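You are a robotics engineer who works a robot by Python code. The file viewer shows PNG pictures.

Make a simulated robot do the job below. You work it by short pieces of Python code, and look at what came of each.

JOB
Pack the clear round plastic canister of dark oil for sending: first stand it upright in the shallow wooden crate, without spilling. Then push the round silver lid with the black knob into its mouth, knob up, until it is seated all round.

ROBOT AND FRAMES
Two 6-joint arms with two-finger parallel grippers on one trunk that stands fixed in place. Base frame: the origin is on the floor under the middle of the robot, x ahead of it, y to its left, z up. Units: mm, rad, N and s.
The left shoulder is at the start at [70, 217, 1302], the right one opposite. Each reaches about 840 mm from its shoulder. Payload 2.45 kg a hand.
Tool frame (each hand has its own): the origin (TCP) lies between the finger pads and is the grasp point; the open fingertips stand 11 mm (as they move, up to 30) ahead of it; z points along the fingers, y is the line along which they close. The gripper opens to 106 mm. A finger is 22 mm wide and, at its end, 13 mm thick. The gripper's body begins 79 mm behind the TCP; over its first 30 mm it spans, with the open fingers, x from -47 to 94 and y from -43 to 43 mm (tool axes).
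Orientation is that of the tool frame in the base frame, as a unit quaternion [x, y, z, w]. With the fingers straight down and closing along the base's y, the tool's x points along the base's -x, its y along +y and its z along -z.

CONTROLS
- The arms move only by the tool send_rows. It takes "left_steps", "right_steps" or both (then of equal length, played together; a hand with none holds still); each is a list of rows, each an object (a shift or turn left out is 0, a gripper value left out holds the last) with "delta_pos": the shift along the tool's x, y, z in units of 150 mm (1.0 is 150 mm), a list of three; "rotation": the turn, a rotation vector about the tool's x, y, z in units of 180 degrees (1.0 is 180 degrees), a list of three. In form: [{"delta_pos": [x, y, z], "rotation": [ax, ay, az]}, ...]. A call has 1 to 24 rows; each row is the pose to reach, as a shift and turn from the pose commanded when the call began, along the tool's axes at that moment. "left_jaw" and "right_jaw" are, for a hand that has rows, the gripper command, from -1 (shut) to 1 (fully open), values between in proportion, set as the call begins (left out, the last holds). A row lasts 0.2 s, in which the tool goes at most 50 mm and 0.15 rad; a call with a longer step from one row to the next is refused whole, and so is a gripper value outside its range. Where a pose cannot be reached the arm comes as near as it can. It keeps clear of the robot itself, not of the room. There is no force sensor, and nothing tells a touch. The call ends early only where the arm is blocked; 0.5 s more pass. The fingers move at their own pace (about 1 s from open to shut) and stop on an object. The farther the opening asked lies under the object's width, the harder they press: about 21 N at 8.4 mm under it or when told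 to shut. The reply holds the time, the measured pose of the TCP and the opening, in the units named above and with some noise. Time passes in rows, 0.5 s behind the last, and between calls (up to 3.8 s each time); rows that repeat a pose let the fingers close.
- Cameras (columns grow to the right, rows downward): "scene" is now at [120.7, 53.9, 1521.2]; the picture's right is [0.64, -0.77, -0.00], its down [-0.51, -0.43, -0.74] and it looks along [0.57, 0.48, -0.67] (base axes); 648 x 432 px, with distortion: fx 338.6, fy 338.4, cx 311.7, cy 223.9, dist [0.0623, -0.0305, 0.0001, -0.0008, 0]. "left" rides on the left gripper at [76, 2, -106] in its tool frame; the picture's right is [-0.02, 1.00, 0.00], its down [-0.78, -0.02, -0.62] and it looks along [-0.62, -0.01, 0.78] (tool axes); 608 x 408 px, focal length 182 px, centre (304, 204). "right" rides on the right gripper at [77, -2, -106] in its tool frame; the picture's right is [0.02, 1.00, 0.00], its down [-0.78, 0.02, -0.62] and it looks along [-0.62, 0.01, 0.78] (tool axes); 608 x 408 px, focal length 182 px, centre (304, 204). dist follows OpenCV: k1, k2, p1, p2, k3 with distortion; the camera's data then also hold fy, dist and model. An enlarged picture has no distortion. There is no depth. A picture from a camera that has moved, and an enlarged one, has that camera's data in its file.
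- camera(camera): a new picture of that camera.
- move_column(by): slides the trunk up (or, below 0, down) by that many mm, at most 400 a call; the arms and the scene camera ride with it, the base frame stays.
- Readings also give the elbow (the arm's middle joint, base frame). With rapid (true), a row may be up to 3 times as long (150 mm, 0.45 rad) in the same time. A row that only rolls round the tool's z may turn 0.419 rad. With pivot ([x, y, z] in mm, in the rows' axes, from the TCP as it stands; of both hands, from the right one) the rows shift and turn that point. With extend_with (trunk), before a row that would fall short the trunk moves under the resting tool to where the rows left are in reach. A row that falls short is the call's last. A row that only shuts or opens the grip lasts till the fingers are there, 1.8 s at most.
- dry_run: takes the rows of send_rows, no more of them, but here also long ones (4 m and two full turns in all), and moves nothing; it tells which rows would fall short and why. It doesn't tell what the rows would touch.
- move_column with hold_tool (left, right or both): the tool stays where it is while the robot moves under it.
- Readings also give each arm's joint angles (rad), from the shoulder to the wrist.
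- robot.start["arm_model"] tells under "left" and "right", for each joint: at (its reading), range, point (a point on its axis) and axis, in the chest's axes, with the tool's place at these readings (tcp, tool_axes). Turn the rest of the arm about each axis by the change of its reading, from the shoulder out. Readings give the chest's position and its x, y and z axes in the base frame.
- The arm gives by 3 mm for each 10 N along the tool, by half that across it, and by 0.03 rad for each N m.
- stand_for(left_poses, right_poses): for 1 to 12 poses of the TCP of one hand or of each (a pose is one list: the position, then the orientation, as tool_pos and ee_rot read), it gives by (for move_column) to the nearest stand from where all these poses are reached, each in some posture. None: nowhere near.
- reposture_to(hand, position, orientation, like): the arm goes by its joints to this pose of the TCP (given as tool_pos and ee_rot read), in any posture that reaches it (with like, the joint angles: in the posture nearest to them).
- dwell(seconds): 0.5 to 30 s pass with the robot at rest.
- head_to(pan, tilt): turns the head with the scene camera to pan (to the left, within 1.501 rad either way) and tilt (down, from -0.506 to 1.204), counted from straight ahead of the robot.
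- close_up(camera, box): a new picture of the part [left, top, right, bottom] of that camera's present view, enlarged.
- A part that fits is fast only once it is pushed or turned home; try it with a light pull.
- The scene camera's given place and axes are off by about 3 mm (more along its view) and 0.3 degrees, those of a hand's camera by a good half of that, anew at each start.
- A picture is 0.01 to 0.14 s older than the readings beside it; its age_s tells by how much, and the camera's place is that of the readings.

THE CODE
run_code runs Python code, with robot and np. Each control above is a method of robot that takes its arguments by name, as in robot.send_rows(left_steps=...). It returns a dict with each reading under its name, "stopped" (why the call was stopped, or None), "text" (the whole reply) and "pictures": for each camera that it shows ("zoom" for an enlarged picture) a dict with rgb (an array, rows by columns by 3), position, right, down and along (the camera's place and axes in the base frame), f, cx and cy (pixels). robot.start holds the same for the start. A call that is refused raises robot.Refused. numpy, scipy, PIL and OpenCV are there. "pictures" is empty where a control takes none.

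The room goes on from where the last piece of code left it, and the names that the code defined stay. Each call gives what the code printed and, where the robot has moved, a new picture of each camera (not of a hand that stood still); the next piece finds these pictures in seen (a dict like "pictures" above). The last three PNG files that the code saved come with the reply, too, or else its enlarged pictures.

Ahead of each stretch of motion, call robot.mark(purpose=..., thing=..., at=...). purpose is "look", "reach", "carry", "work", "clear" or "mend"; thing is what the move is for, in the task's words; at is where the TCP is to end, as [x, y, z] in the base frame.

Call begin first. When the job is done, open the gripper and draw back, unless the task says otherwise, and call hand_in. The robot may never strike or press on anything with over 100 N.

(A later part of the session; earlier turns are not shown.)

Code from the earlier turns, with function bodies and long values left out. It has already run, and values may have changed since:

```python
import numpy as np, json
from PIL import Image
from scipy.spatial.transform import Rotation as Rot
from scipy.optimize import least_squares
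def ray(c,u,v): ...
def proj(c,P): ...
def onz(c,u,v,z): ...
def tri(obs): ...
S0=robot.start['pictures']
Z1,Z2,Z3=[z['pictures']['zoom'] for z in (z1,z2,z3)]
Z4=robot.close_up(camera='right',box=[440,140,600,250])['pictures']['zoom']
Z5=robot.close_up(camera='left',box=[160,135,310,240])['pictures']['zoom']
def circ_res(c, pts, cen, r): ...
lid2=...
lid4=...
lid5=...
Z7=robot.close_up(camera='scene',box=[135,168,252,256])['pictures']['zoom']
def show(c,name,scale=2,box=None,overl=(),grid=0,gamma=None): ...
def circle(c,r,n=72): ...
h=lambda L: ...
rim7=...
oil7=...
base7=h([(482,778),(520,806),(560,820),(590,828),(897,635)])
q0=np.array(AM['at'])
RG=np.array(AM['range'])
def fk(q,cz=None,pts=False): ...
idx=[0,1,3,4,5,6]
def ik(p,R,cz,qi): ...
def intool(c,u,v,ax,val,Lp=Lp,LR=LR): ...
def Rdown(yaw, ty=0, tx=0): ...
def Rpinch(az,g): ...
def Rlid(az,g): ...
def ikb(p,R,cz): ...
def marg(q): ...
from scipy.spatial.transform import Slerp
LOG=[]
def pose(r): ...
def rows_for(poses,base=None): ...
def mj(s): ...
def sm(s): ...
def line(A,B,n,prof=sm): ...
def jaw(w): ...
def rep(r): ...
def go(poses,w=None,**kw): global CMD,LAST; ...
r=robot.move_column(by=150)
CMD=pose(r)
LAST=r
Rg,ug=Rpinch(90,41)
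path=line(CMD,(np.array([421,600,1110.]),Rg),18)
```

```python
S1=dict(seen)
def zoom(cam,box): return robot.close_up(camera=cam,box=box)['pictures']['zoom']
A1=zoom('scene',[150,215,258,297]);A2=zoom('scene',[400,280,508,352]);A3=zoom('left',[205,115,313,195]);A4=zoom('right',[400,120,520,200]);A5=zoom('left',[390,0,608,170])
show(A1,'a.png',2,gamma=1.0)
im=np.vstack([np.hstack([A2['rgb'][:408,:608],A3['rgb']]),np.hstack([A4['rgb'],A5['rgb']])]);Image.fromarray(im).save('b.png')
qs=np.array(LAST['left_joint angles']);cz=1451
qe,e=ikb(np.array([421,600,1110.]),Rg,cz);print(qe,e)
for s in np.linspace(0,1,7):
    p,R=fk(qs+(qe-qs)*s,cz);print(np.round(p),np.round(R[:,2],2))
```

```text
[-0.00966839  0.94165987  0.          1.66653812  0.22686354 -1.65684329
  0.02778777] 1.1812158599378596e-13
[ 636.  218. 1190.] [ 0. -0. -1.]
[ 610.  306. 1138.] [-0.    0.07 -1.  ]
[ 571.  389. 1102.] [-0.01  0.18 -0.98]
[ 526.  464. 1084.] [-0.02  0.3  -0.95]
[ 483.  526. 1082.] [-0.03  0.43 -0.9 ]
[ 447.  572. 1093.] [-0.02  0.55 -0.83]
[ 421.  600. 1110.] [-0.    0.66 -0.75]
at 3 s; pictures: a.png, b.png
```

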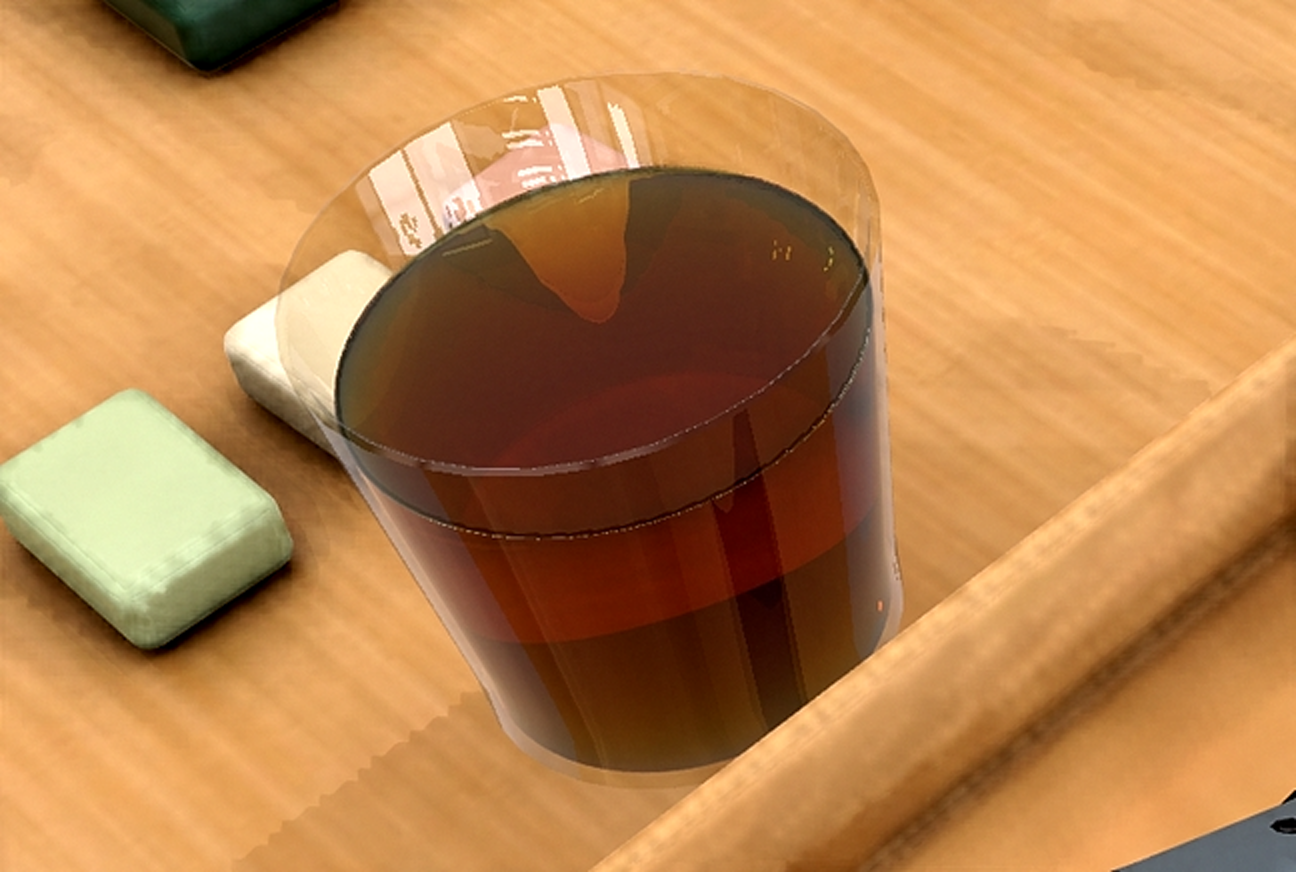

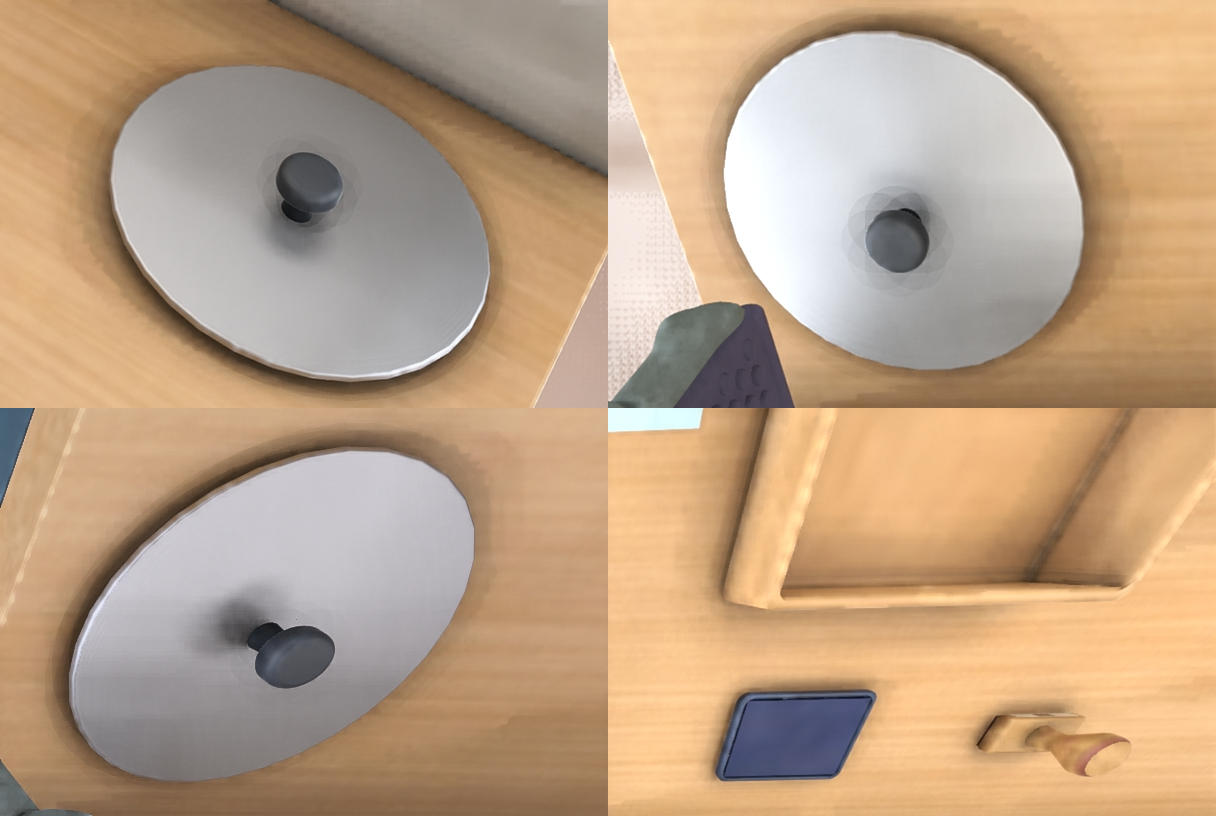

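```python
rimA=h([(277,315),(292,258),(345,192),(430,130),(540,85),(650,72),(750,84),(830,125),(875,185),(880,235),(858,285),(820,348),(740,405),(640,452),(520,472),(420,462),(345,432),(298,390)])
oilA=h([(335,395),(358,325),(430,245),(520,195),(620,168),(720,170),(800,200),(858,260),(872,320),(845,395),(770,465),(660,520),(550,538),(460,526),(385,492)])
baseA=h([(503,732),(545,765),(600,783),(660,788),(903,600),(893,632)])
def f(x):
    return np.r_[circ_res(Z7,rim7,[x[0],x[1],x[2]],x[3]),circ_res(A1,rimA,[x[0],x[1],x[2]],x[3]),circ_res(Z7,oil7,[x[0],x[1],x[4]],x[5]),circ_res(A1,oilA,[x[0],x[1],x[4]],x[5]),circ_res(Z7,base7,[x[0],x[1],x[6]],x[7]),circ_res(A1,baseA,[x[0],x[1],x[6]],x[7])]
r=least_squares(f,[421,697,1040,71,1011,65,900,56]);print(np.round(r.x,1),np.std(r.fun))
def jpath(qa,qb,A,B,n,cz,prof=sm):
    pa,Ra=fk(qa,cz);pb,Rb=fk(qb,cz);out=[]
    ea=Rot.from_matrix(A[1]@Ra.T).as_rotvec();eb=Rot.from_matrix(B[1]@Rb.T).as_rotvec()
    for s in prof(np.arange(1,n+1)/n):
        p,R=fk(qa+(qb-qa)*s,cz)
        R=Rot.from_rotvec(ea*(1-s)+eb*s).as_matrix()@Rot.from_matrix(R).as_matrix()
        out.append((p+(A[0]-pa)*(1-s)+(B[0]-pb)*s,R))
    out[-1]=B
    return out
def steps(path):
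    P=[CMD]+path
    return max(np.linalg.norm(a[0]-b[0]) for a,b in zip(P,P[1:])),max(Rot.from_matrix(a[1].T@b[1]).magnitude() for a,b in zip(P,P[1:]))
PRE=(np.array([421,600,1105.]),Rg)
qe,e=ikb(*PRE,cz)
path=jpath(qs,qe,CMD,PRE,18,cz);print(steps(path))
d=robot.dry_run(left_steps=rows_for(path));print(d['text'])
if 'would fall short' not in d['text']:
    r=go(path,w=50)
```

```text
[ 422.9  701.1 1036.5   71.8 1007.1   65.9  898.2   56.7] 0.7798322246243999
(np.float64(46.74059881188454), 0.07260502773668621)
every row is in reach
t 7.2 stopped None pos [ 419.1  599.8 1107. ] w 49.4 dp [-1.9 -0.2  2. ] drot(base,deg) [-0.14 -0.19  0.17] q [-0.047, 0.976, 0.0, 1.688, 0.258, -1.644, 0.068] chest [5.1, 1.6, 1450.9]
at 7 s; pictures: scene, left
```

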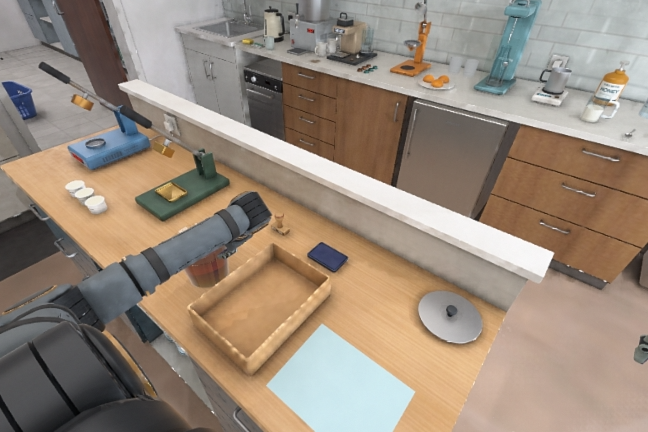

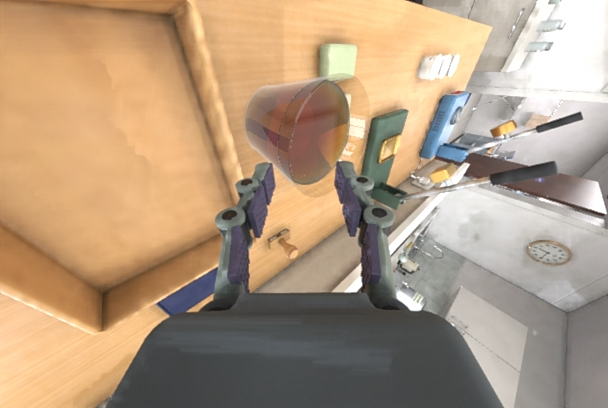

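```python
S2=dict(seen);P2=pose(LAST)
B1=zoom('left',[200,62,410,203]);B2=zoom('scene',[178,235,346,385]);B3=zoom('left',[200,150,410,300])
show(B1,'a.png',2,gamma=1.0)
show(B2,'b.png',2)
show(B3,'c.png',2,gamma=0.8)
```

```text
at 7 s; pictures: a.png, b.png, c.png
```

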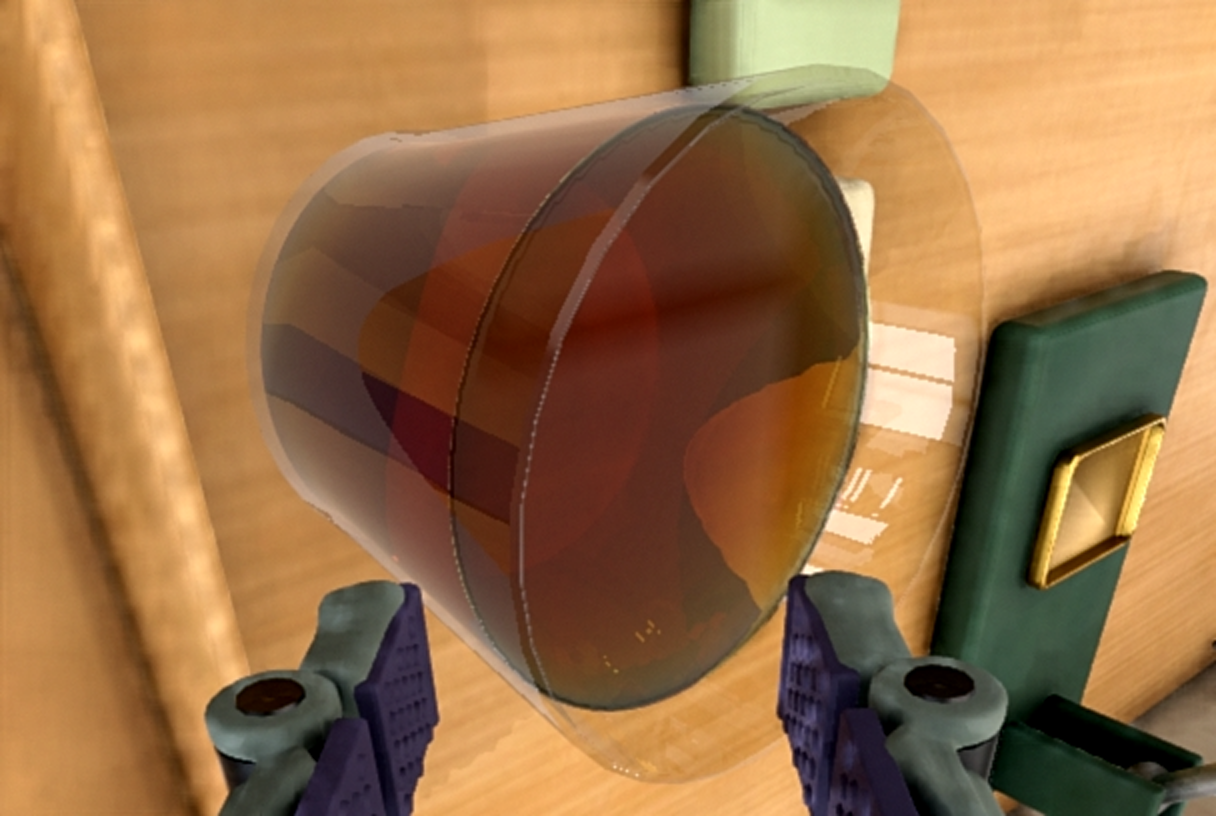

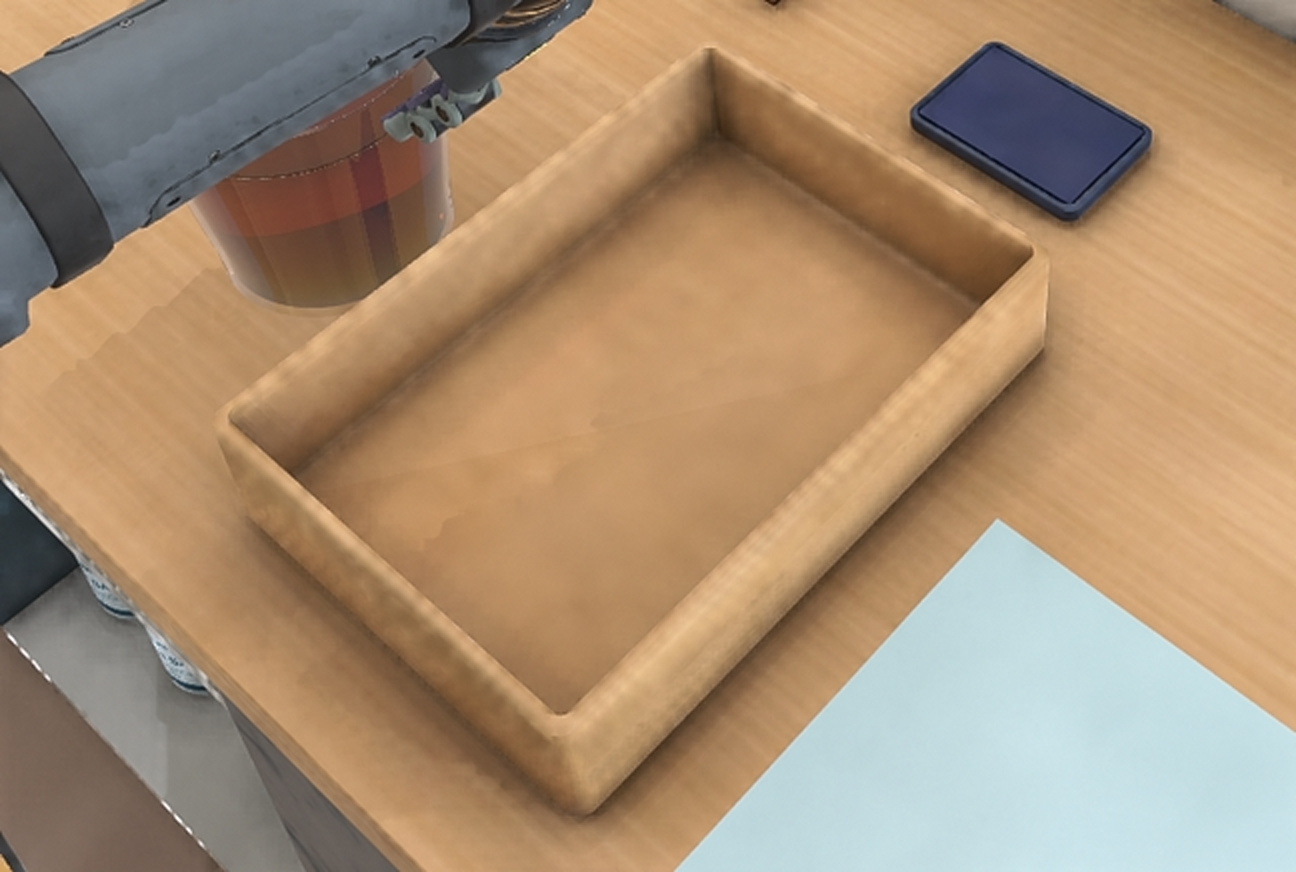

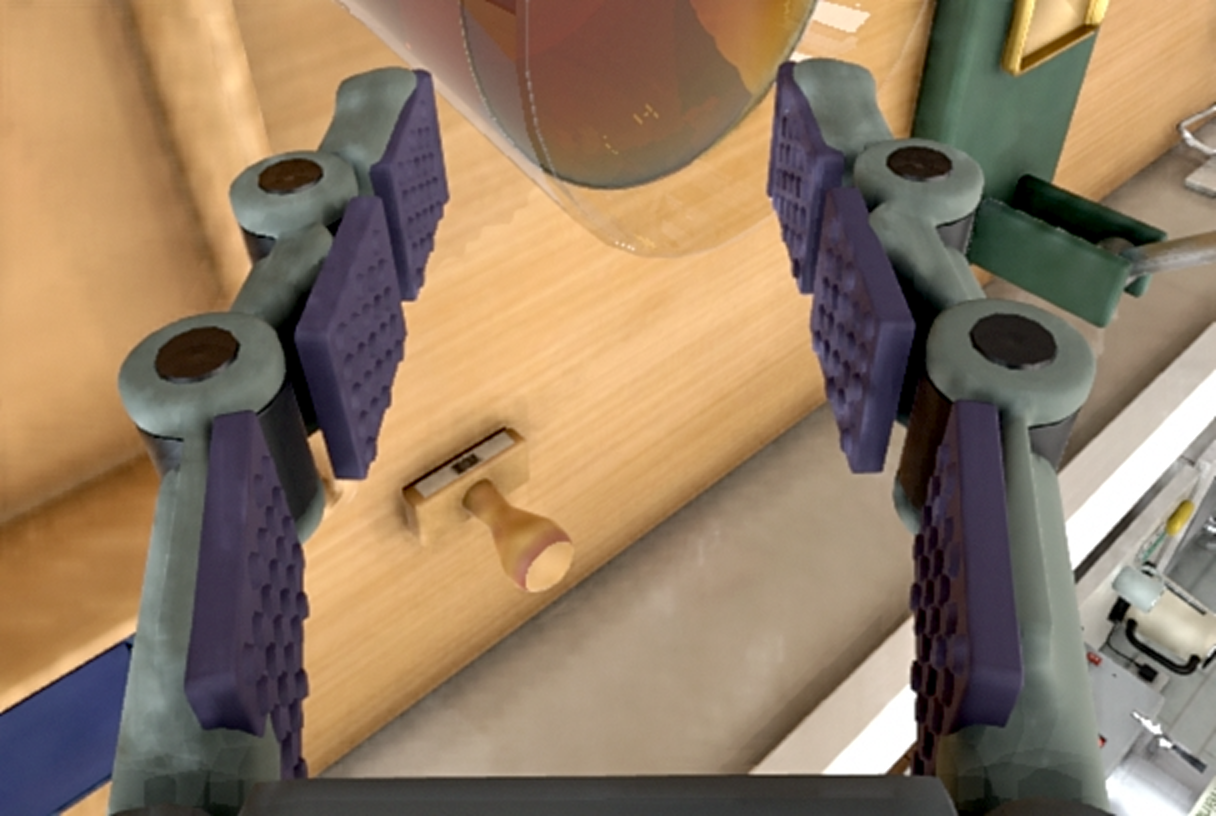

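```python
rimB=h([(511,530),(517,450),(545,350),(585,260),(635,180),(700,110),(750,80),(820,64),(880,72),(935,118),(970,185),(984,270),(980,380),(960,480),(925,575),(760,752),(680,783),(620,775),(560,730),(520,650)])
rimBi=h([(521,560),(530,440),(555,350),(600,255),(647,185),(720,115),(527,630),(545,695)])
oilB=h([(450,480),(458,390),(485,300),(530,220),(590,155),(660,115),(720,104),(790,130),(840,190),(866,290),(864,400),(838,500),(790,595),(720,668),(660,700),(600,710),(540,690),(485,630),(458,560)])
baseB=h([(247,350),(258,270),(295,195),(345,148),(385,133),(255,410),(280,468)])
def adj(c,x):
    M=np.stack([c['right'],c['down'],c['along']],1);d=dict(c)
    d['position']=np.array(c['position'])+M@x[:3];M2=M@Rot.from_rotvec(np.radians(x[3:6])).as_matrix()
    d['right'],d['down'],d['along']=M2.T
    return d
lidA2=[(112,185),(125,125),(175,80),(250,66),(330,82),(410,130),(468,195),(489,265),(475,320),(425,366),(355,377),(280,365),(200,325),(140,260)]
lidA3=[(u-608,v) for u,v in [(724,175),(738,105),(790,52),(870,32),(950,48),(1025,98),(1072,170),(1083,240),(1060,310),(1000,357),(930,370),(850,355),(780,305),(738,242)]]
lidA4=[(u,v-408) for u,v in [(72,695),(85,630),(135,560),(210,497),(290,460),(360,450),(430,463),(470,505),(472,560),(430,635),(360,700),(280,752),(190,779),(125,774),(85,745)]]
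def fall(x):
    s,l,rr=x[0:6],x[6:12],x[12:18];y=x[18:]
    o=[s/np.array([3,3,5,.3,.3,.3]),l/np.array([1.7,1.7,2.7,.17,.17,.17]),rr/np.array([1.7,1.7,2.7,.17,.17,.17])]
    wt=lambda v:np.array(v)/np.sqrt(len(v))*1.5
    for c,m,a,b,d in ((Z7,s,rim7,oil7,base7),(A1,s,rimA,oilA,baseA),(B1,l,rimB,oilB,baseB)):
        c=adj(c,m)
        o+=[wt(circ_res(c,a,[y[0],y[1],y[2]],y[3])),wt(circ_res(c,b,[y[0],y[1],y[4]],y[5])),wt(circ_res(c,d,[y[0],y[1],y[6]],y[7]))]
    for c,m,a in ((Z2,s,lid2),(A2,s,lidA2),(Z5,l,lid5),(A3,l,lidA3),(Z4,rr,lid4),(A4,rr,lidA4)):
        o.append(wt(circ_res(adj(c,m),a,y[8:11],y[11])))
    return np.concatenate(o)
r=least_squares(fall,np.r_[np.zeros(18),421,697,1040,71,1011,65,900,56,734,109,911,76]);X=r.x
print(np.round(X[:18].reshape(3,6),2));print('can',np.round(X[18:26],1),'lid',np.round(X[26:],1),r.cost)
sd=np.sqrt(np.diag(np.linalg.inv(r.jac.T@r.jac)));print(np.round(sd[18:],1))
MS,ML=X[:6],X[6:12];y=X[18:]
print('inner r',np.round(np.array(circ_res(adj(B1,ML),rimBi,y[:3],0)),1))
print('hand only at z rim',[ (z,np.round(least_squares(lambda x:circ_res(B1,rimB,[x[0],x[1],z],x[2]),[400,700,70]).x,1)) for z in (1034,1038,1042)])
# finger tips in tool frame
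for n,p,yy in (('L tipA',(427,73),-24.7),('L tipB',(448,195),-24.7),('R tipA',(781,66),24.7),('R tipB',(768,188),24.7),('L dA',(384,170),-24.7),('R dA',(826,158),24.7),('L mA',(380,200),-24.7),('R mA',(828,192),24.7),('L m2',(322,335),-24.7),('R m2',(890,328),24.7)):
    p=h([p])[0];print(n,np.round(intool(B3,*p,1,yy,*P2),1),np.round(intool(B3,*p,0,-10.5 if 'B' in n else 10.5,*P2),1))
for n,p in dict(a=(216,415),b=(709,45),c=(1048,255),d=(567,738)).items(): print(n,onz(adj(B2,MS),*h([p])[0],966))
for n,p in dict(a=(250,518),c=(1045,345),d=(585,815)).items(): print('low',n,onz(adj(B2,MS),*h([p])[0],y[6]))
print('floor corner',tri([(adj(B2,MS),*h([(717,137)])[0]),(adj(A5,ML),1030-608,580-408),(adj(S2['left'],ML),104,291)]))
print('top corner',tri([(adj(B2,MS),*h([(711,50)])[0]),(adj(A5,ML),1127-608,590-408),(adj(S2['left'],ML),101,330)]))
```

```text
[[-0.36 -0.76 -1.77  0.5  -0.01 -0.02]
 [-0.86  1.03  1.11  0.01 -0.09 -0.03]
 [ 0.42 -1.   -0.82  0.02  0.07 -0.03]]
can [ 426.9  706.8 1041.5   72.8 1012.2   66.5  903.2   56.6] lid [736.  110.  912.4  77.1] 15.428258073490284
[1.9 2.2 2.1 0.5 2.2 0.5 2.9 0.9 1.9 1.5 2.  0.4]
inner r [71.2 71.6 71.7 71.6 71.7 71.7 71.6 72.4]
hand only at z rim [(1034, array([430.3, 717.8,  77.8])), (1038, array([428. , 713. ,  75.8])), (1042, array([425.7, 708.1,  73.8]))]
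L tipA [ 15.2 -24.7  25.7] [ 10.5 -26.7  35.6]
L tipB [ -7.1 -24.7  28.2] [-10.5 -25.8  33.6]
R tipA [18.3 24.7 18.9] [10.5 27.7 35.1]
R tipB [-1.9 24.7 20.1] [-10.5  27.2  33.6]
L dA [ 18.8 -24.7  -7. ] [ 10.5 -28.4   7. ]
R dA [ 22.3  24.7 -12.4] [10.5 29.6  7.5]
L mA [ 17.3 -24.7 -11. ] [ 10.5 -27.7  -0.3]
R mA [ 19.8  24.7 -15.2] [10.5 28.4 -0.7]
L m2 [ 20.4 -24.7 -37.9] [ 10.5 -29.3 -26.3]
R m2 [ 23.2  24.7 -41.8] [ 10.5  30.1 -27. ]
a [303.93038532 608.43211764 966.        ]
b [595.23354621 606.44661411 966.        ]
c [597.42206498 392.35420853 966.        ]
d [303.23505993 389.11814475 966.        ]
low a [298.1897729  600.43277618 903.2175818 ]
low c [595.79066284 390.05298881 903.2175818 ]
low d [303.08333631 390.06424243 903.2175818 ]
floor corner (array([ 530.1211199 ,  479.48295662, 1025.94053774]), [37.16987773663054, 52.947616244356766, 47.68618726989482])
top corner (array([ 532.15184527,  479.94749134, 1068.54207883]), [39.63408720344272, 52.536810586080996, 52.04791701810382])
at 7 s; pictures: none, as the robot has not moved
```

```python
print('floor corner',tri([(adj(B2,MS),*h([(717,137)])[0]),(adj(A5,ML),1030-608,580-408)]))
print('top corner',tri([(adj(B2,MS),*h([(711,50)])[0]),(adj(A5,ML),1127-608,590-408)]))
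print('top corner2',tri([(adj(B2,MS),*h([(1048,255)])[0]),(adj(S2['left'],ML),101,332)]),'floor2',onz(adj(S2['left'],ML),104,291,908))
off=pose(LAST)[0]-CMD[0]
GP=np.array([427,628.7,1032.5])
robot.mark(purpose='reach',thing='clear round plastic canister of dark oil',at=GP.tolist())
path=line(CMD,(GP-off*0.7,Rg),9);print(steps(path))
r=go(path)
G1=zoom('left',[200,62,440,260]);show(G1,'a.png',2,overl=[(circle([426.9,706.8,1041.5],72.8),(0,255,0)),(circle([426.9,706.8,1012.2],66.5),(0,255,255)),(circle([426.9,706.8,903.2],56.6),(255,255,0))])
```

```text
floor corner (array([589.80490759, 602.04546406, 907.90446673]), [1.628362162820025, 1.6283621628202714])
top corner (array([592.10513666, 601.8870508 , 969.98350489]), [1.6384616566556311, 1.6384616566555008])
top corner2 (array([596.89296208, 392.20059395, 964.98337084]), [1.0650302507153138, 1.0650302507151332]) floor2 [588.98158389 398.23261165 908.        ]
(np.float64(13.833869829040863), 6.965037325905433e-17)
t 9.5 stopped None pos [ 425.4  628.6 1032.1] w 49.4 dp [-2.9 -0.2  1. ] drot(base,deg) [-0.04  0.08 -0.21] q [0.033, 0.794, 0.0, 1.415, 0.08, -1.436, -0.037] chest [5.4, 1.6, 1450.9]
at 9 s; pictures: scene, left, a.png
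```

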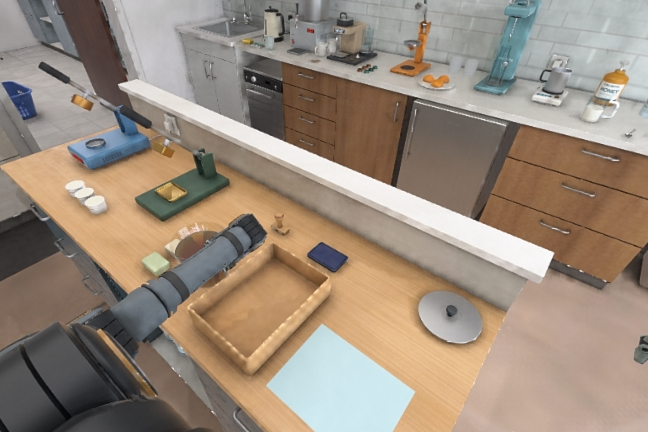

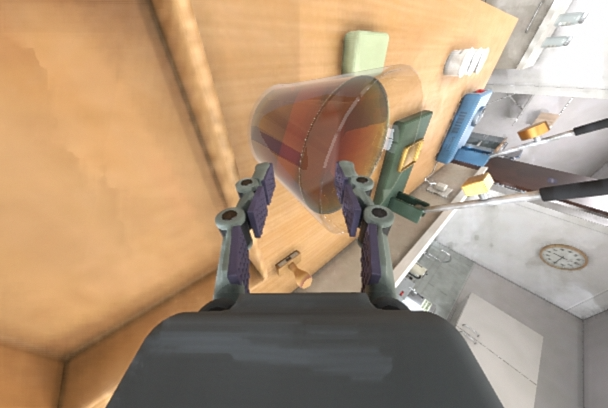

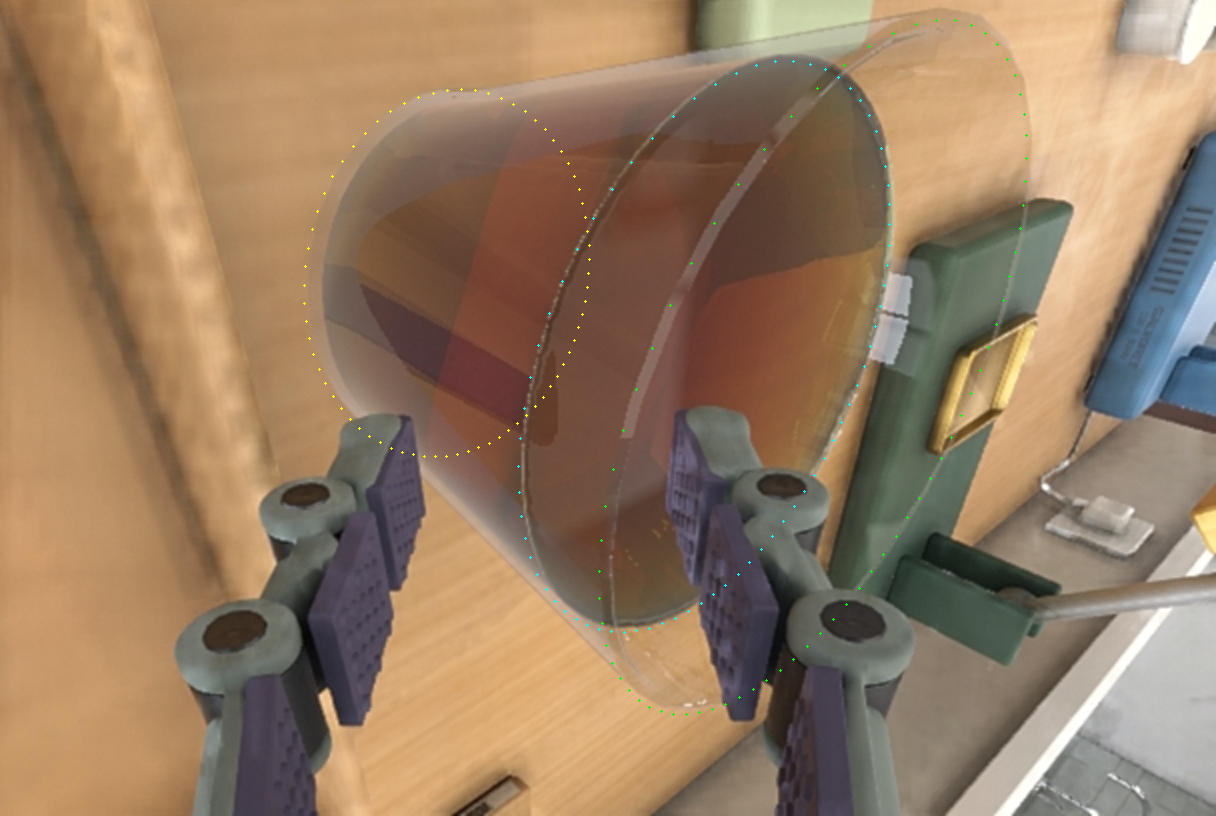

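```python
PG=pose(LAST)
show(G1,'a.png',2,gamma=1.0)
rimG=h([(622,437),(633,380),(662,308),(705,225),(760,143),(815,78),(870,35),(935,9),(980,20),(1012,55),(1029,120),(1029,190),(1018,270),(993,350),(940,465),(885,558),(690,708),(650,697),(620,660)])
oilG=h([(525,460),(532,385),(552,315),(585,235),(630,165),(680,110),(740,68),(790,55),(835,68),(870,115),(889,185),(889,260),(872,345),(845,415),(680,612),(630,626),(580,613),(545,570)])
baseG=h([(308,300),(314,230),(340,168),(385,118),(430,95),(318,365),(338,402)])
def fall2(x):
    c=adj(G1,x[6:12]);y=x[18:];wt=lambda v:np.array(v)/np.sqrt(len(v))*2
    return np.r_[fall(x),wt(circ_res(c,rimG,[y[0],y[1],y[2]],y[3])),wt(circ_res(c,oilG,[y[0],y[1],y[4]],y[5])),wt(circ_res(c,baseG,[y[0],y[1],y[6]],y[7]))]
r=least_squares(fall2,X);X2=r.x
print(np.round(X2[:18].reshape(3,6),2));print('can',np.round(X2[18:26],1),'lid',np.round(X2[26:],1),r.cost)
MS,ML=X2[:6],X2[6:12];y=X2[18:]
c=adj(G1,ML)
rr=least_squares(lambda x:np.r_[circ_res(c,rimG,x[:3],y[3]),circ_res(c,oilG,[x[0],x[1],x[2]-(y[2]-y[4])],y[5])],y[:3]);print(rr.x,np.round(rr.fun,1))
print(PG[0], np.array(G1['position']), PG[1].T@(np.array(G1['position'])-PG[0]))
```

```text
[[-0.17 -0.47 -1.47  0.5  -0.   -0.02]
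 [-0.67  1.1   1.18  0.05 -0.19 -0.02]
 [ 0.31 -1.13 -0.9   0.03  0.07 -0.04]]
can [ 427.4  707.  1040.7   73.1 1011.2   66.3  902.4   56.7] lid [735.7 109.7 912.5  77.1] 20.103915926546385
[ 427.26654476  706.97161591 1040.69041068] [ 0.   1.5  1.4  1.1  0.8  0.8  0.4  0.1 -0.6 -0.8 -0.9 -0.5  1.5  1.5
  0.1  1.5 -0.7 -0.8 -0.8 -0.7 -0.3 -0.5 -0.2 -0.4 -0.5 -0.2 -0.1 -0.2
 -1.1 -1.1 -0.5 -0.1 -0.8 -0.3 -0.2 -0.3 -0.6]
[ 425.4  628.6 1032.1] [ 348.8  561.4 1113.7] [  76.46182696    2.46592882 -105.78028273]
at 9 s; pictures: a.png
```

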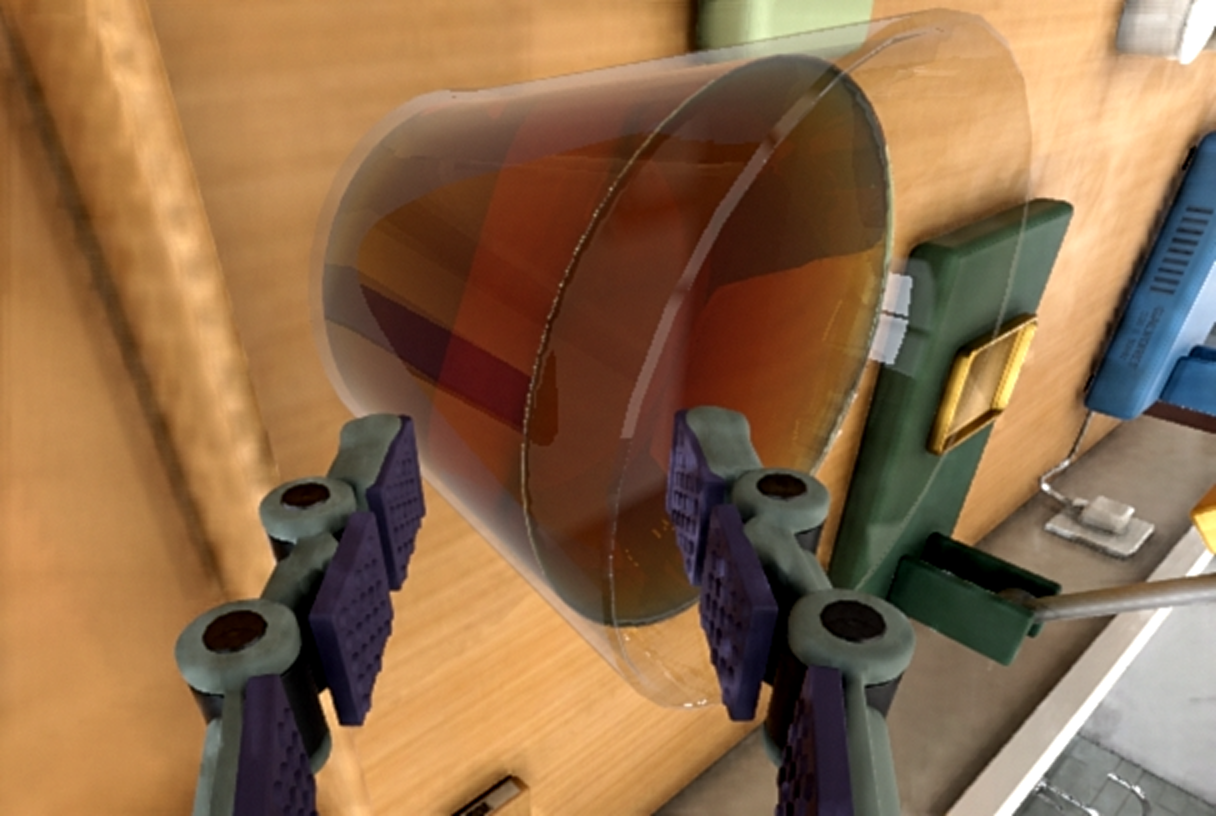

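```python
robot.mark(purpose='reach',thing='clear round plastic canister of dark oil',at=[427,628.7,1031.4])
T=(CMD[0]+np.array([1.5,0,-0.7]),Rg)
r=go([T]*3,w=18)
CAN=X2[18:26].copy()
def canover(dp=np.zeros(3),R=np.eye(3),piv=np.zeros(3)):
    f=lambda P:(P-piv)@R.T+piv+dp
    return [(f(circle([CAN[0],CAN[1],CAN[2]],CAN[3])),(0,255,0)),(f(circle([CAN[0],CAN[1],CAN[4]],CAN[5])),(0,255,255)),(f(circle([CAN[0],CAN[1],CAN[6]],CAN[7])),(255,255,0))]
G2=zoom('left',[200,62,440,260]);show(adj(G2,ML),'a.png',2,overl=canover())
```

```text
t 10.2 stopped None pos [ 427.   630.5 1032.5] w 23.2 dp [-2.8  1.7  2.1] drot(base,deg) [-0.5   0.16 -0.43] q [0.044, 0.792, 0.0, 1.403, 0.084, -1.433, -0.047] chest [5.0, 1.8, 1451.0]
at 10 s; pictures: scene, left, a.png
```

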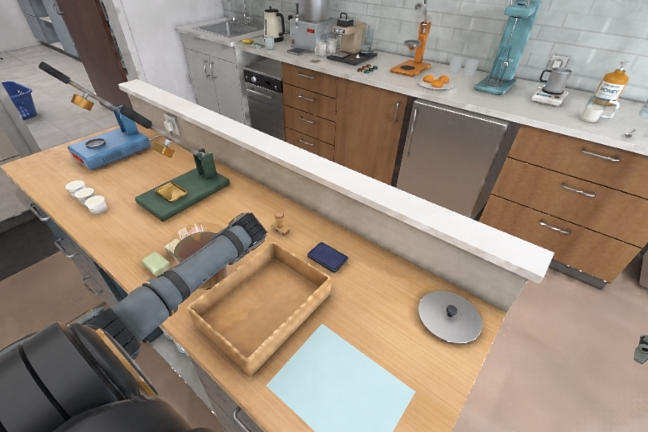

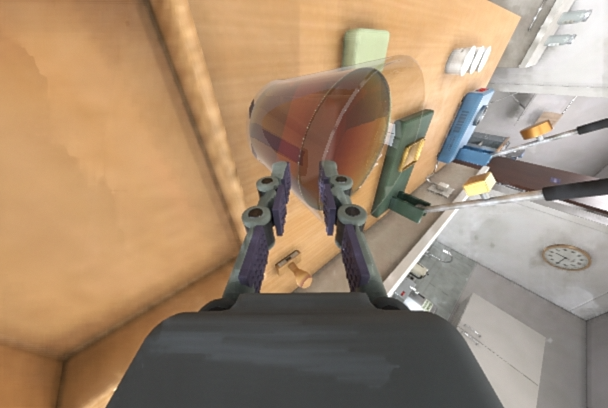

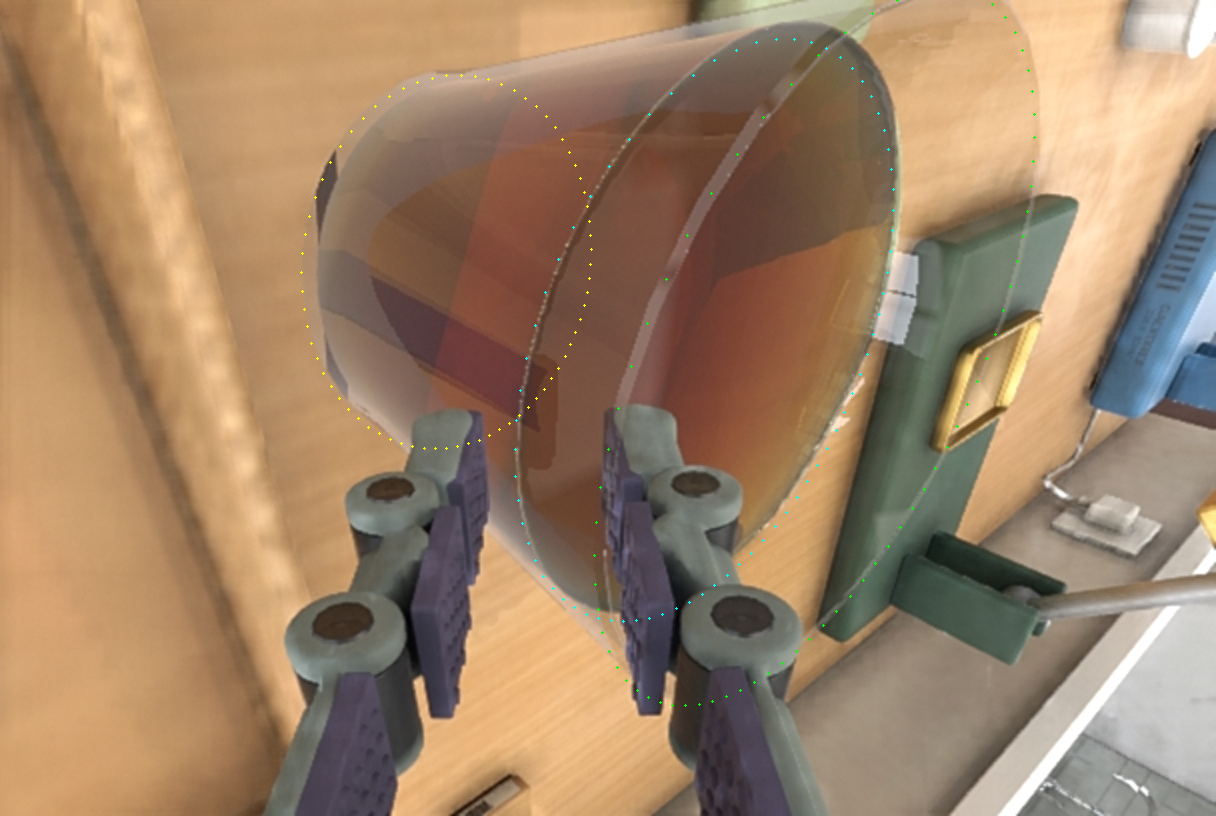

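```python
r=robot.close_up(camera='left',box=[210,45,450,250]);print(r['text']);G3=r['pictures']['zoom']
print(G3['position'],G2['position'],G1['position'])
show(adj(G3,ML),'a.png',2,overl=canover(),gamma=1.0)
```

```text
1.99 times; it has an f, cx and cy of its own
[ 351.5  563.2 1114.6] [ 351.5  563.2 1114.6] [ 348.8  561.4 1113.7]
at 10 s; pictures: a.png
```

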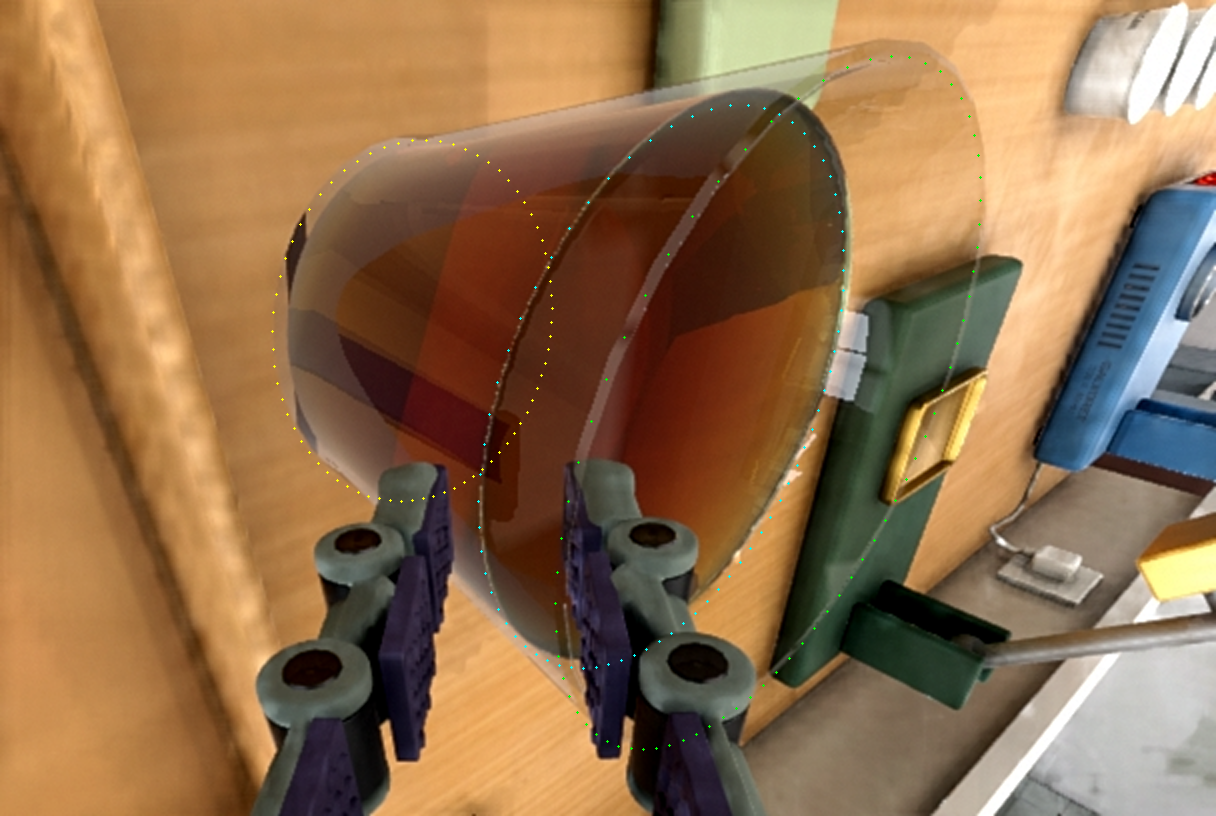

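```python
HC=CAN[2]-CAN[6]
def circ_res3(c,pts,cen,n,r):
    out=[]
    for u,v in pts:
        o,d=ray(c,u,v);p=o+d*((cen-o)@n)/(d@n)
        # pixel-like residual: distance of nearest circle point in the picture
        q=cen+(p-cen)/np.linalg.norm(p-cen)*r
        t=np.cross(n,q-cen);t/=np.linalg.norm(t)
        a,b=proj(c,[q,q+t]);tt=(b-a)/np.linalg.norm(b-a);e=np.array([u,v])-a
        out.append(e[0]*tt[1]-e[1]*tt[0])
    return np.array(out)
def fitcan(c,rim,base,oil,x0=None):
    def f(x):
        n=np.array([x[3],x[4],1]);n/=np.linalg.norm(n);cen=x[:3]
        o=[circ_res3(c,rim,cen,n,CAN[3]),circ_res3(c,base,cen-n*HC,n,CAN[7])]
        if oil:o.append(circ_res3(c,oil,cen-n*(CAN[2]-CAN[4]),np.array([0,0,1.]),CAN[5]))
        return np.concatenate(o)
    r=least_squares(f,np.r_[CAN[:3] if x0 is None else x0,0,0],loss='soft_l1');x=r.x
    n=np.array([x[3],x[4],1]);n/=np.linalg.norm(n)
    print('rim c',np.round(x[:3],1),'tilt deg (toward +x,+y)',np.round(np.degrees(x[3:]),1),'base c',np.round(x[:3]-n*HC,1),'rms px',round(np.std(r.fun),2))
    return x[:3],n
fitcan(adj(G1,ML),rimG,baseG,oilG);fitcan(adj(B1,ML),rimB,baseB,oilB)
rim3=h([(578,450),(590,405),(612,345),(655,262),(712,180),(765,115),(820,65),(880,40),(925,45),(962,78),(982,140),(985,210),(972,290),(948,380)])
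oil3=h([(483,520),(490,440),(510,365),(540,285),(585,205),(635,145),(695,102),(745,88),(790,100),(828,140),(848,210),(846,290),(830,375),(795,462),(750,540),(700,598),(560,657),(520,638),(493,590)])
base3=h([(284,290),(290,240),(318,190),(360,152),(400,139),(290,385),(305,435)])
fitcan(adj(G3,ML),rim3,base3,oil3);fitcan(adj(G3,ML),rim3,base3,None)
G4=zoom('left',[235,85,315,175]);show(G4,'a.png',2,gamma=1.0)
G5=zoom('left',[250,140,370,240]);show(G5,'b.png',2,gamma=0.8)
G6=zoom('scene',[160,215,280,295]);show(adj(G6,MS),'c.png',2,overl=canover())
```

```text
rim c [ 427.3  707.5 1040.2] tilt deg (toward +x,+y) [-0.6 -0.1] base c [428.7 707.6 901.9] rms px 0.87
rim c [ 426.7  706.5 1041.2] tilt deg (toward +x,+y) [-0.2 -0.3] base c [427.2 707.3 902.9] rms px 0.86
rim c [ 425.3  708.2 1040.5] tilt deg (toward +x,+y) [-0.3 -0.4] base c [425.9 709.3 902.1] rms px 1.56
rim c [ 425.3  708.2 1040.2] tilt deg (toward +x,+y) [-0.1 -0.4] base c [425.5 709.3 901.8] rms px 1.14
at 10 s; pictures: a.png, b.png, c.png
```

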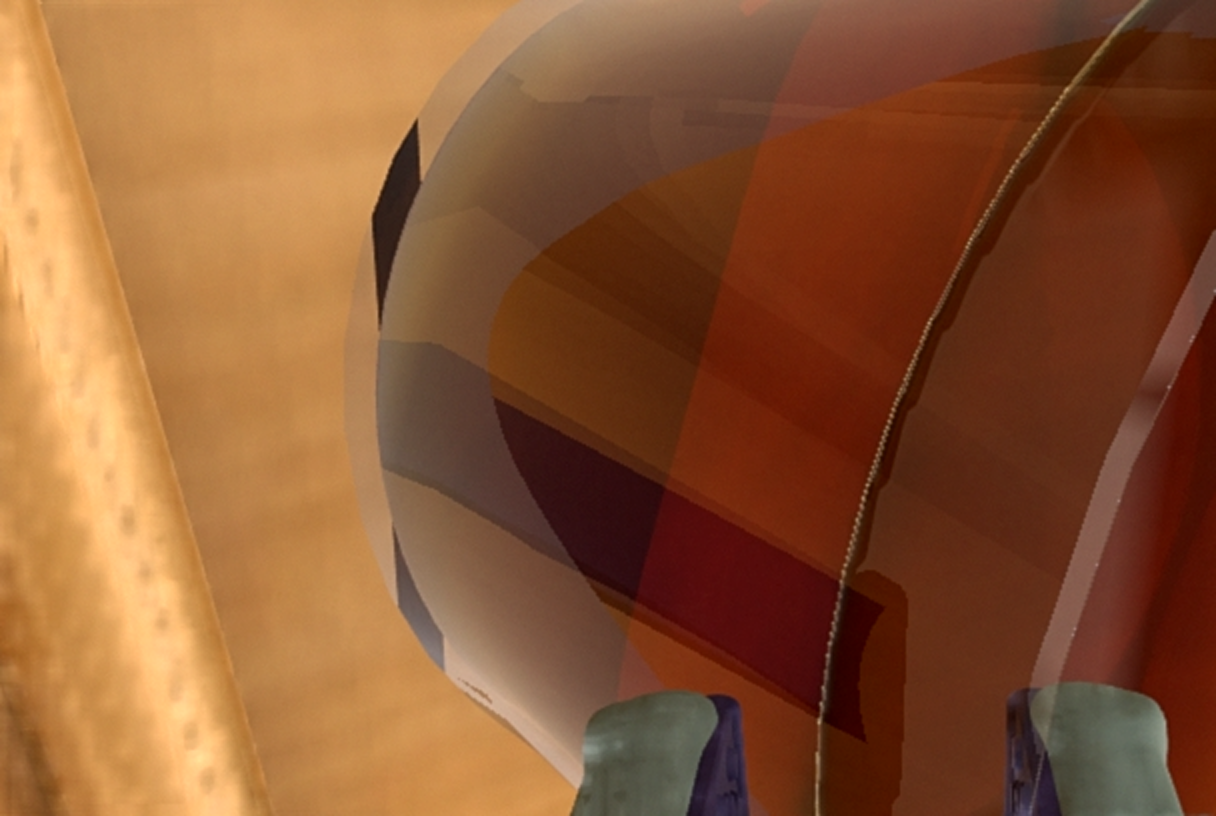

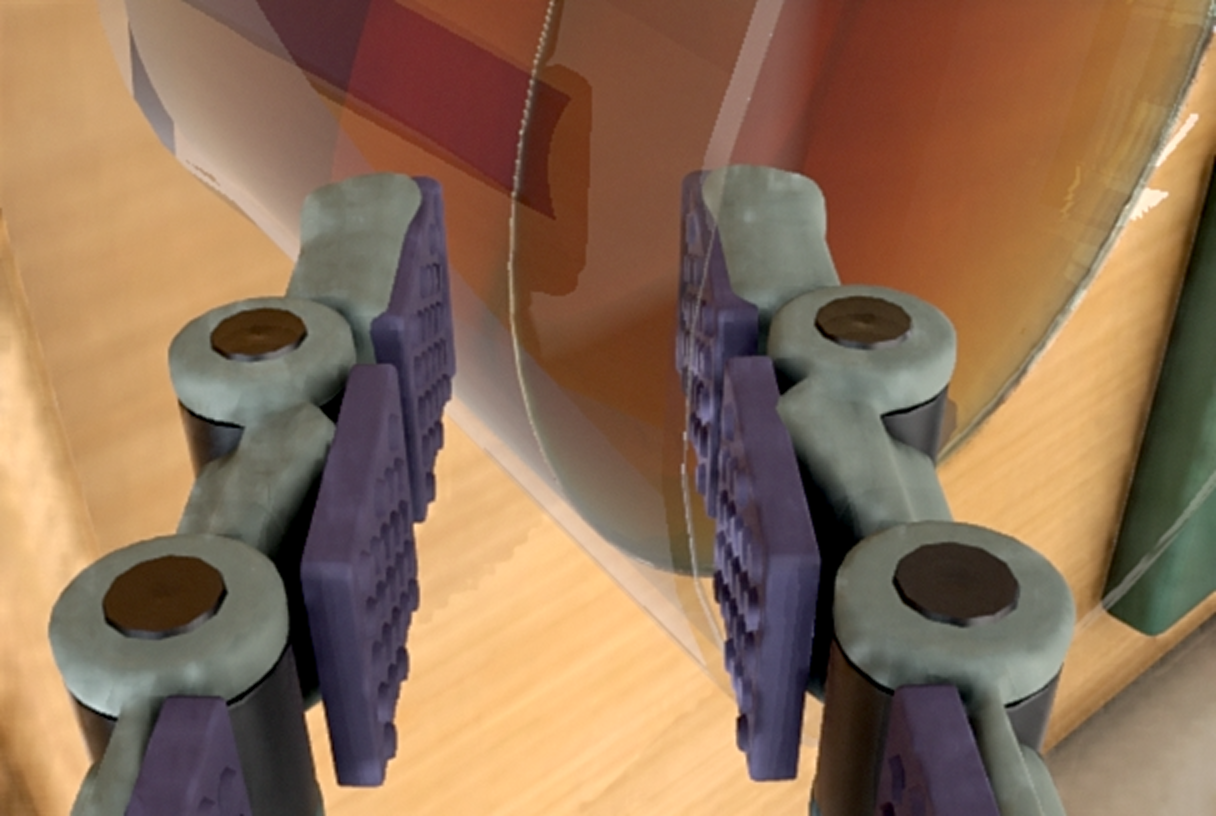

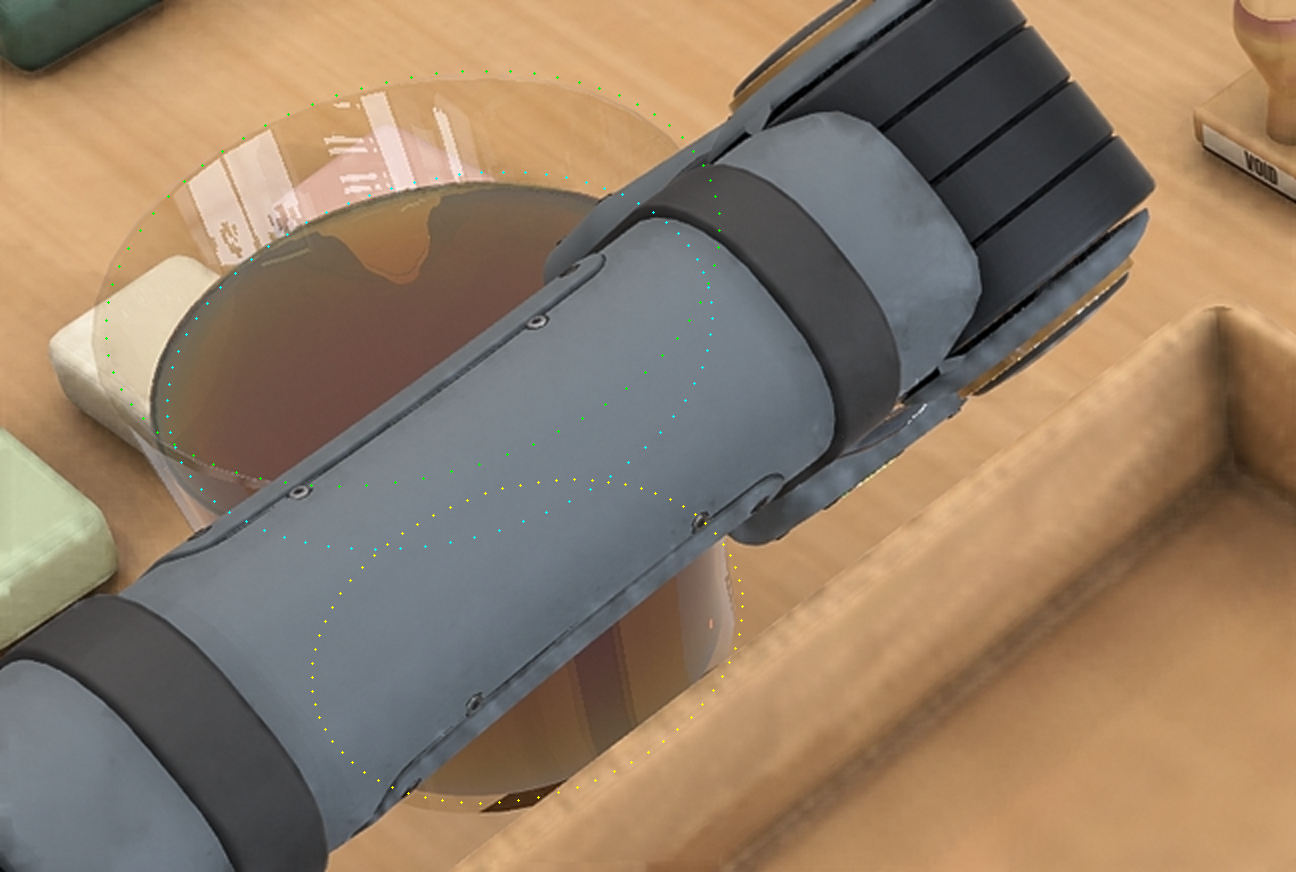

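```python
robot.mark(purpose='carry',thing='clear round plastic canister of dark oil',at=[427,629,1047])
Rx=lambda d:Rot.from_euler('x',d,degrees=True).as_matrix()
T=(CMD[0]+np.array([0,0,17]),Rx(1.5)@Rg)
r=go([CMD]*2+line(CMD,T,8),w=12.5)
H1=zoom('left',[210,45,450,250]);show(adj(H1,ML),'a.png',2,overl=canover(np.array([-2,1,15])),gamma=1.0)
H1s=zoom('scene',[160,215,280,295]);show(adj(H1s,MS),'c.png',2,overl=canover(np.array([-2,1,15])))
```

```text
t 13.7 stopped None pos [ 428.6  629.7 1047.4] w 22.6 dp [-1.2  0.9  0. ] drot(base,deg) [-0.41 -0.04  0.11] q [0.024, 0.817, 0.0, 1.464, 0.08, -1.478, -0.019] chest [7.1, 4.5, 1451.7]
at 14 s; pictures: scene, left, a.png, c.png
```

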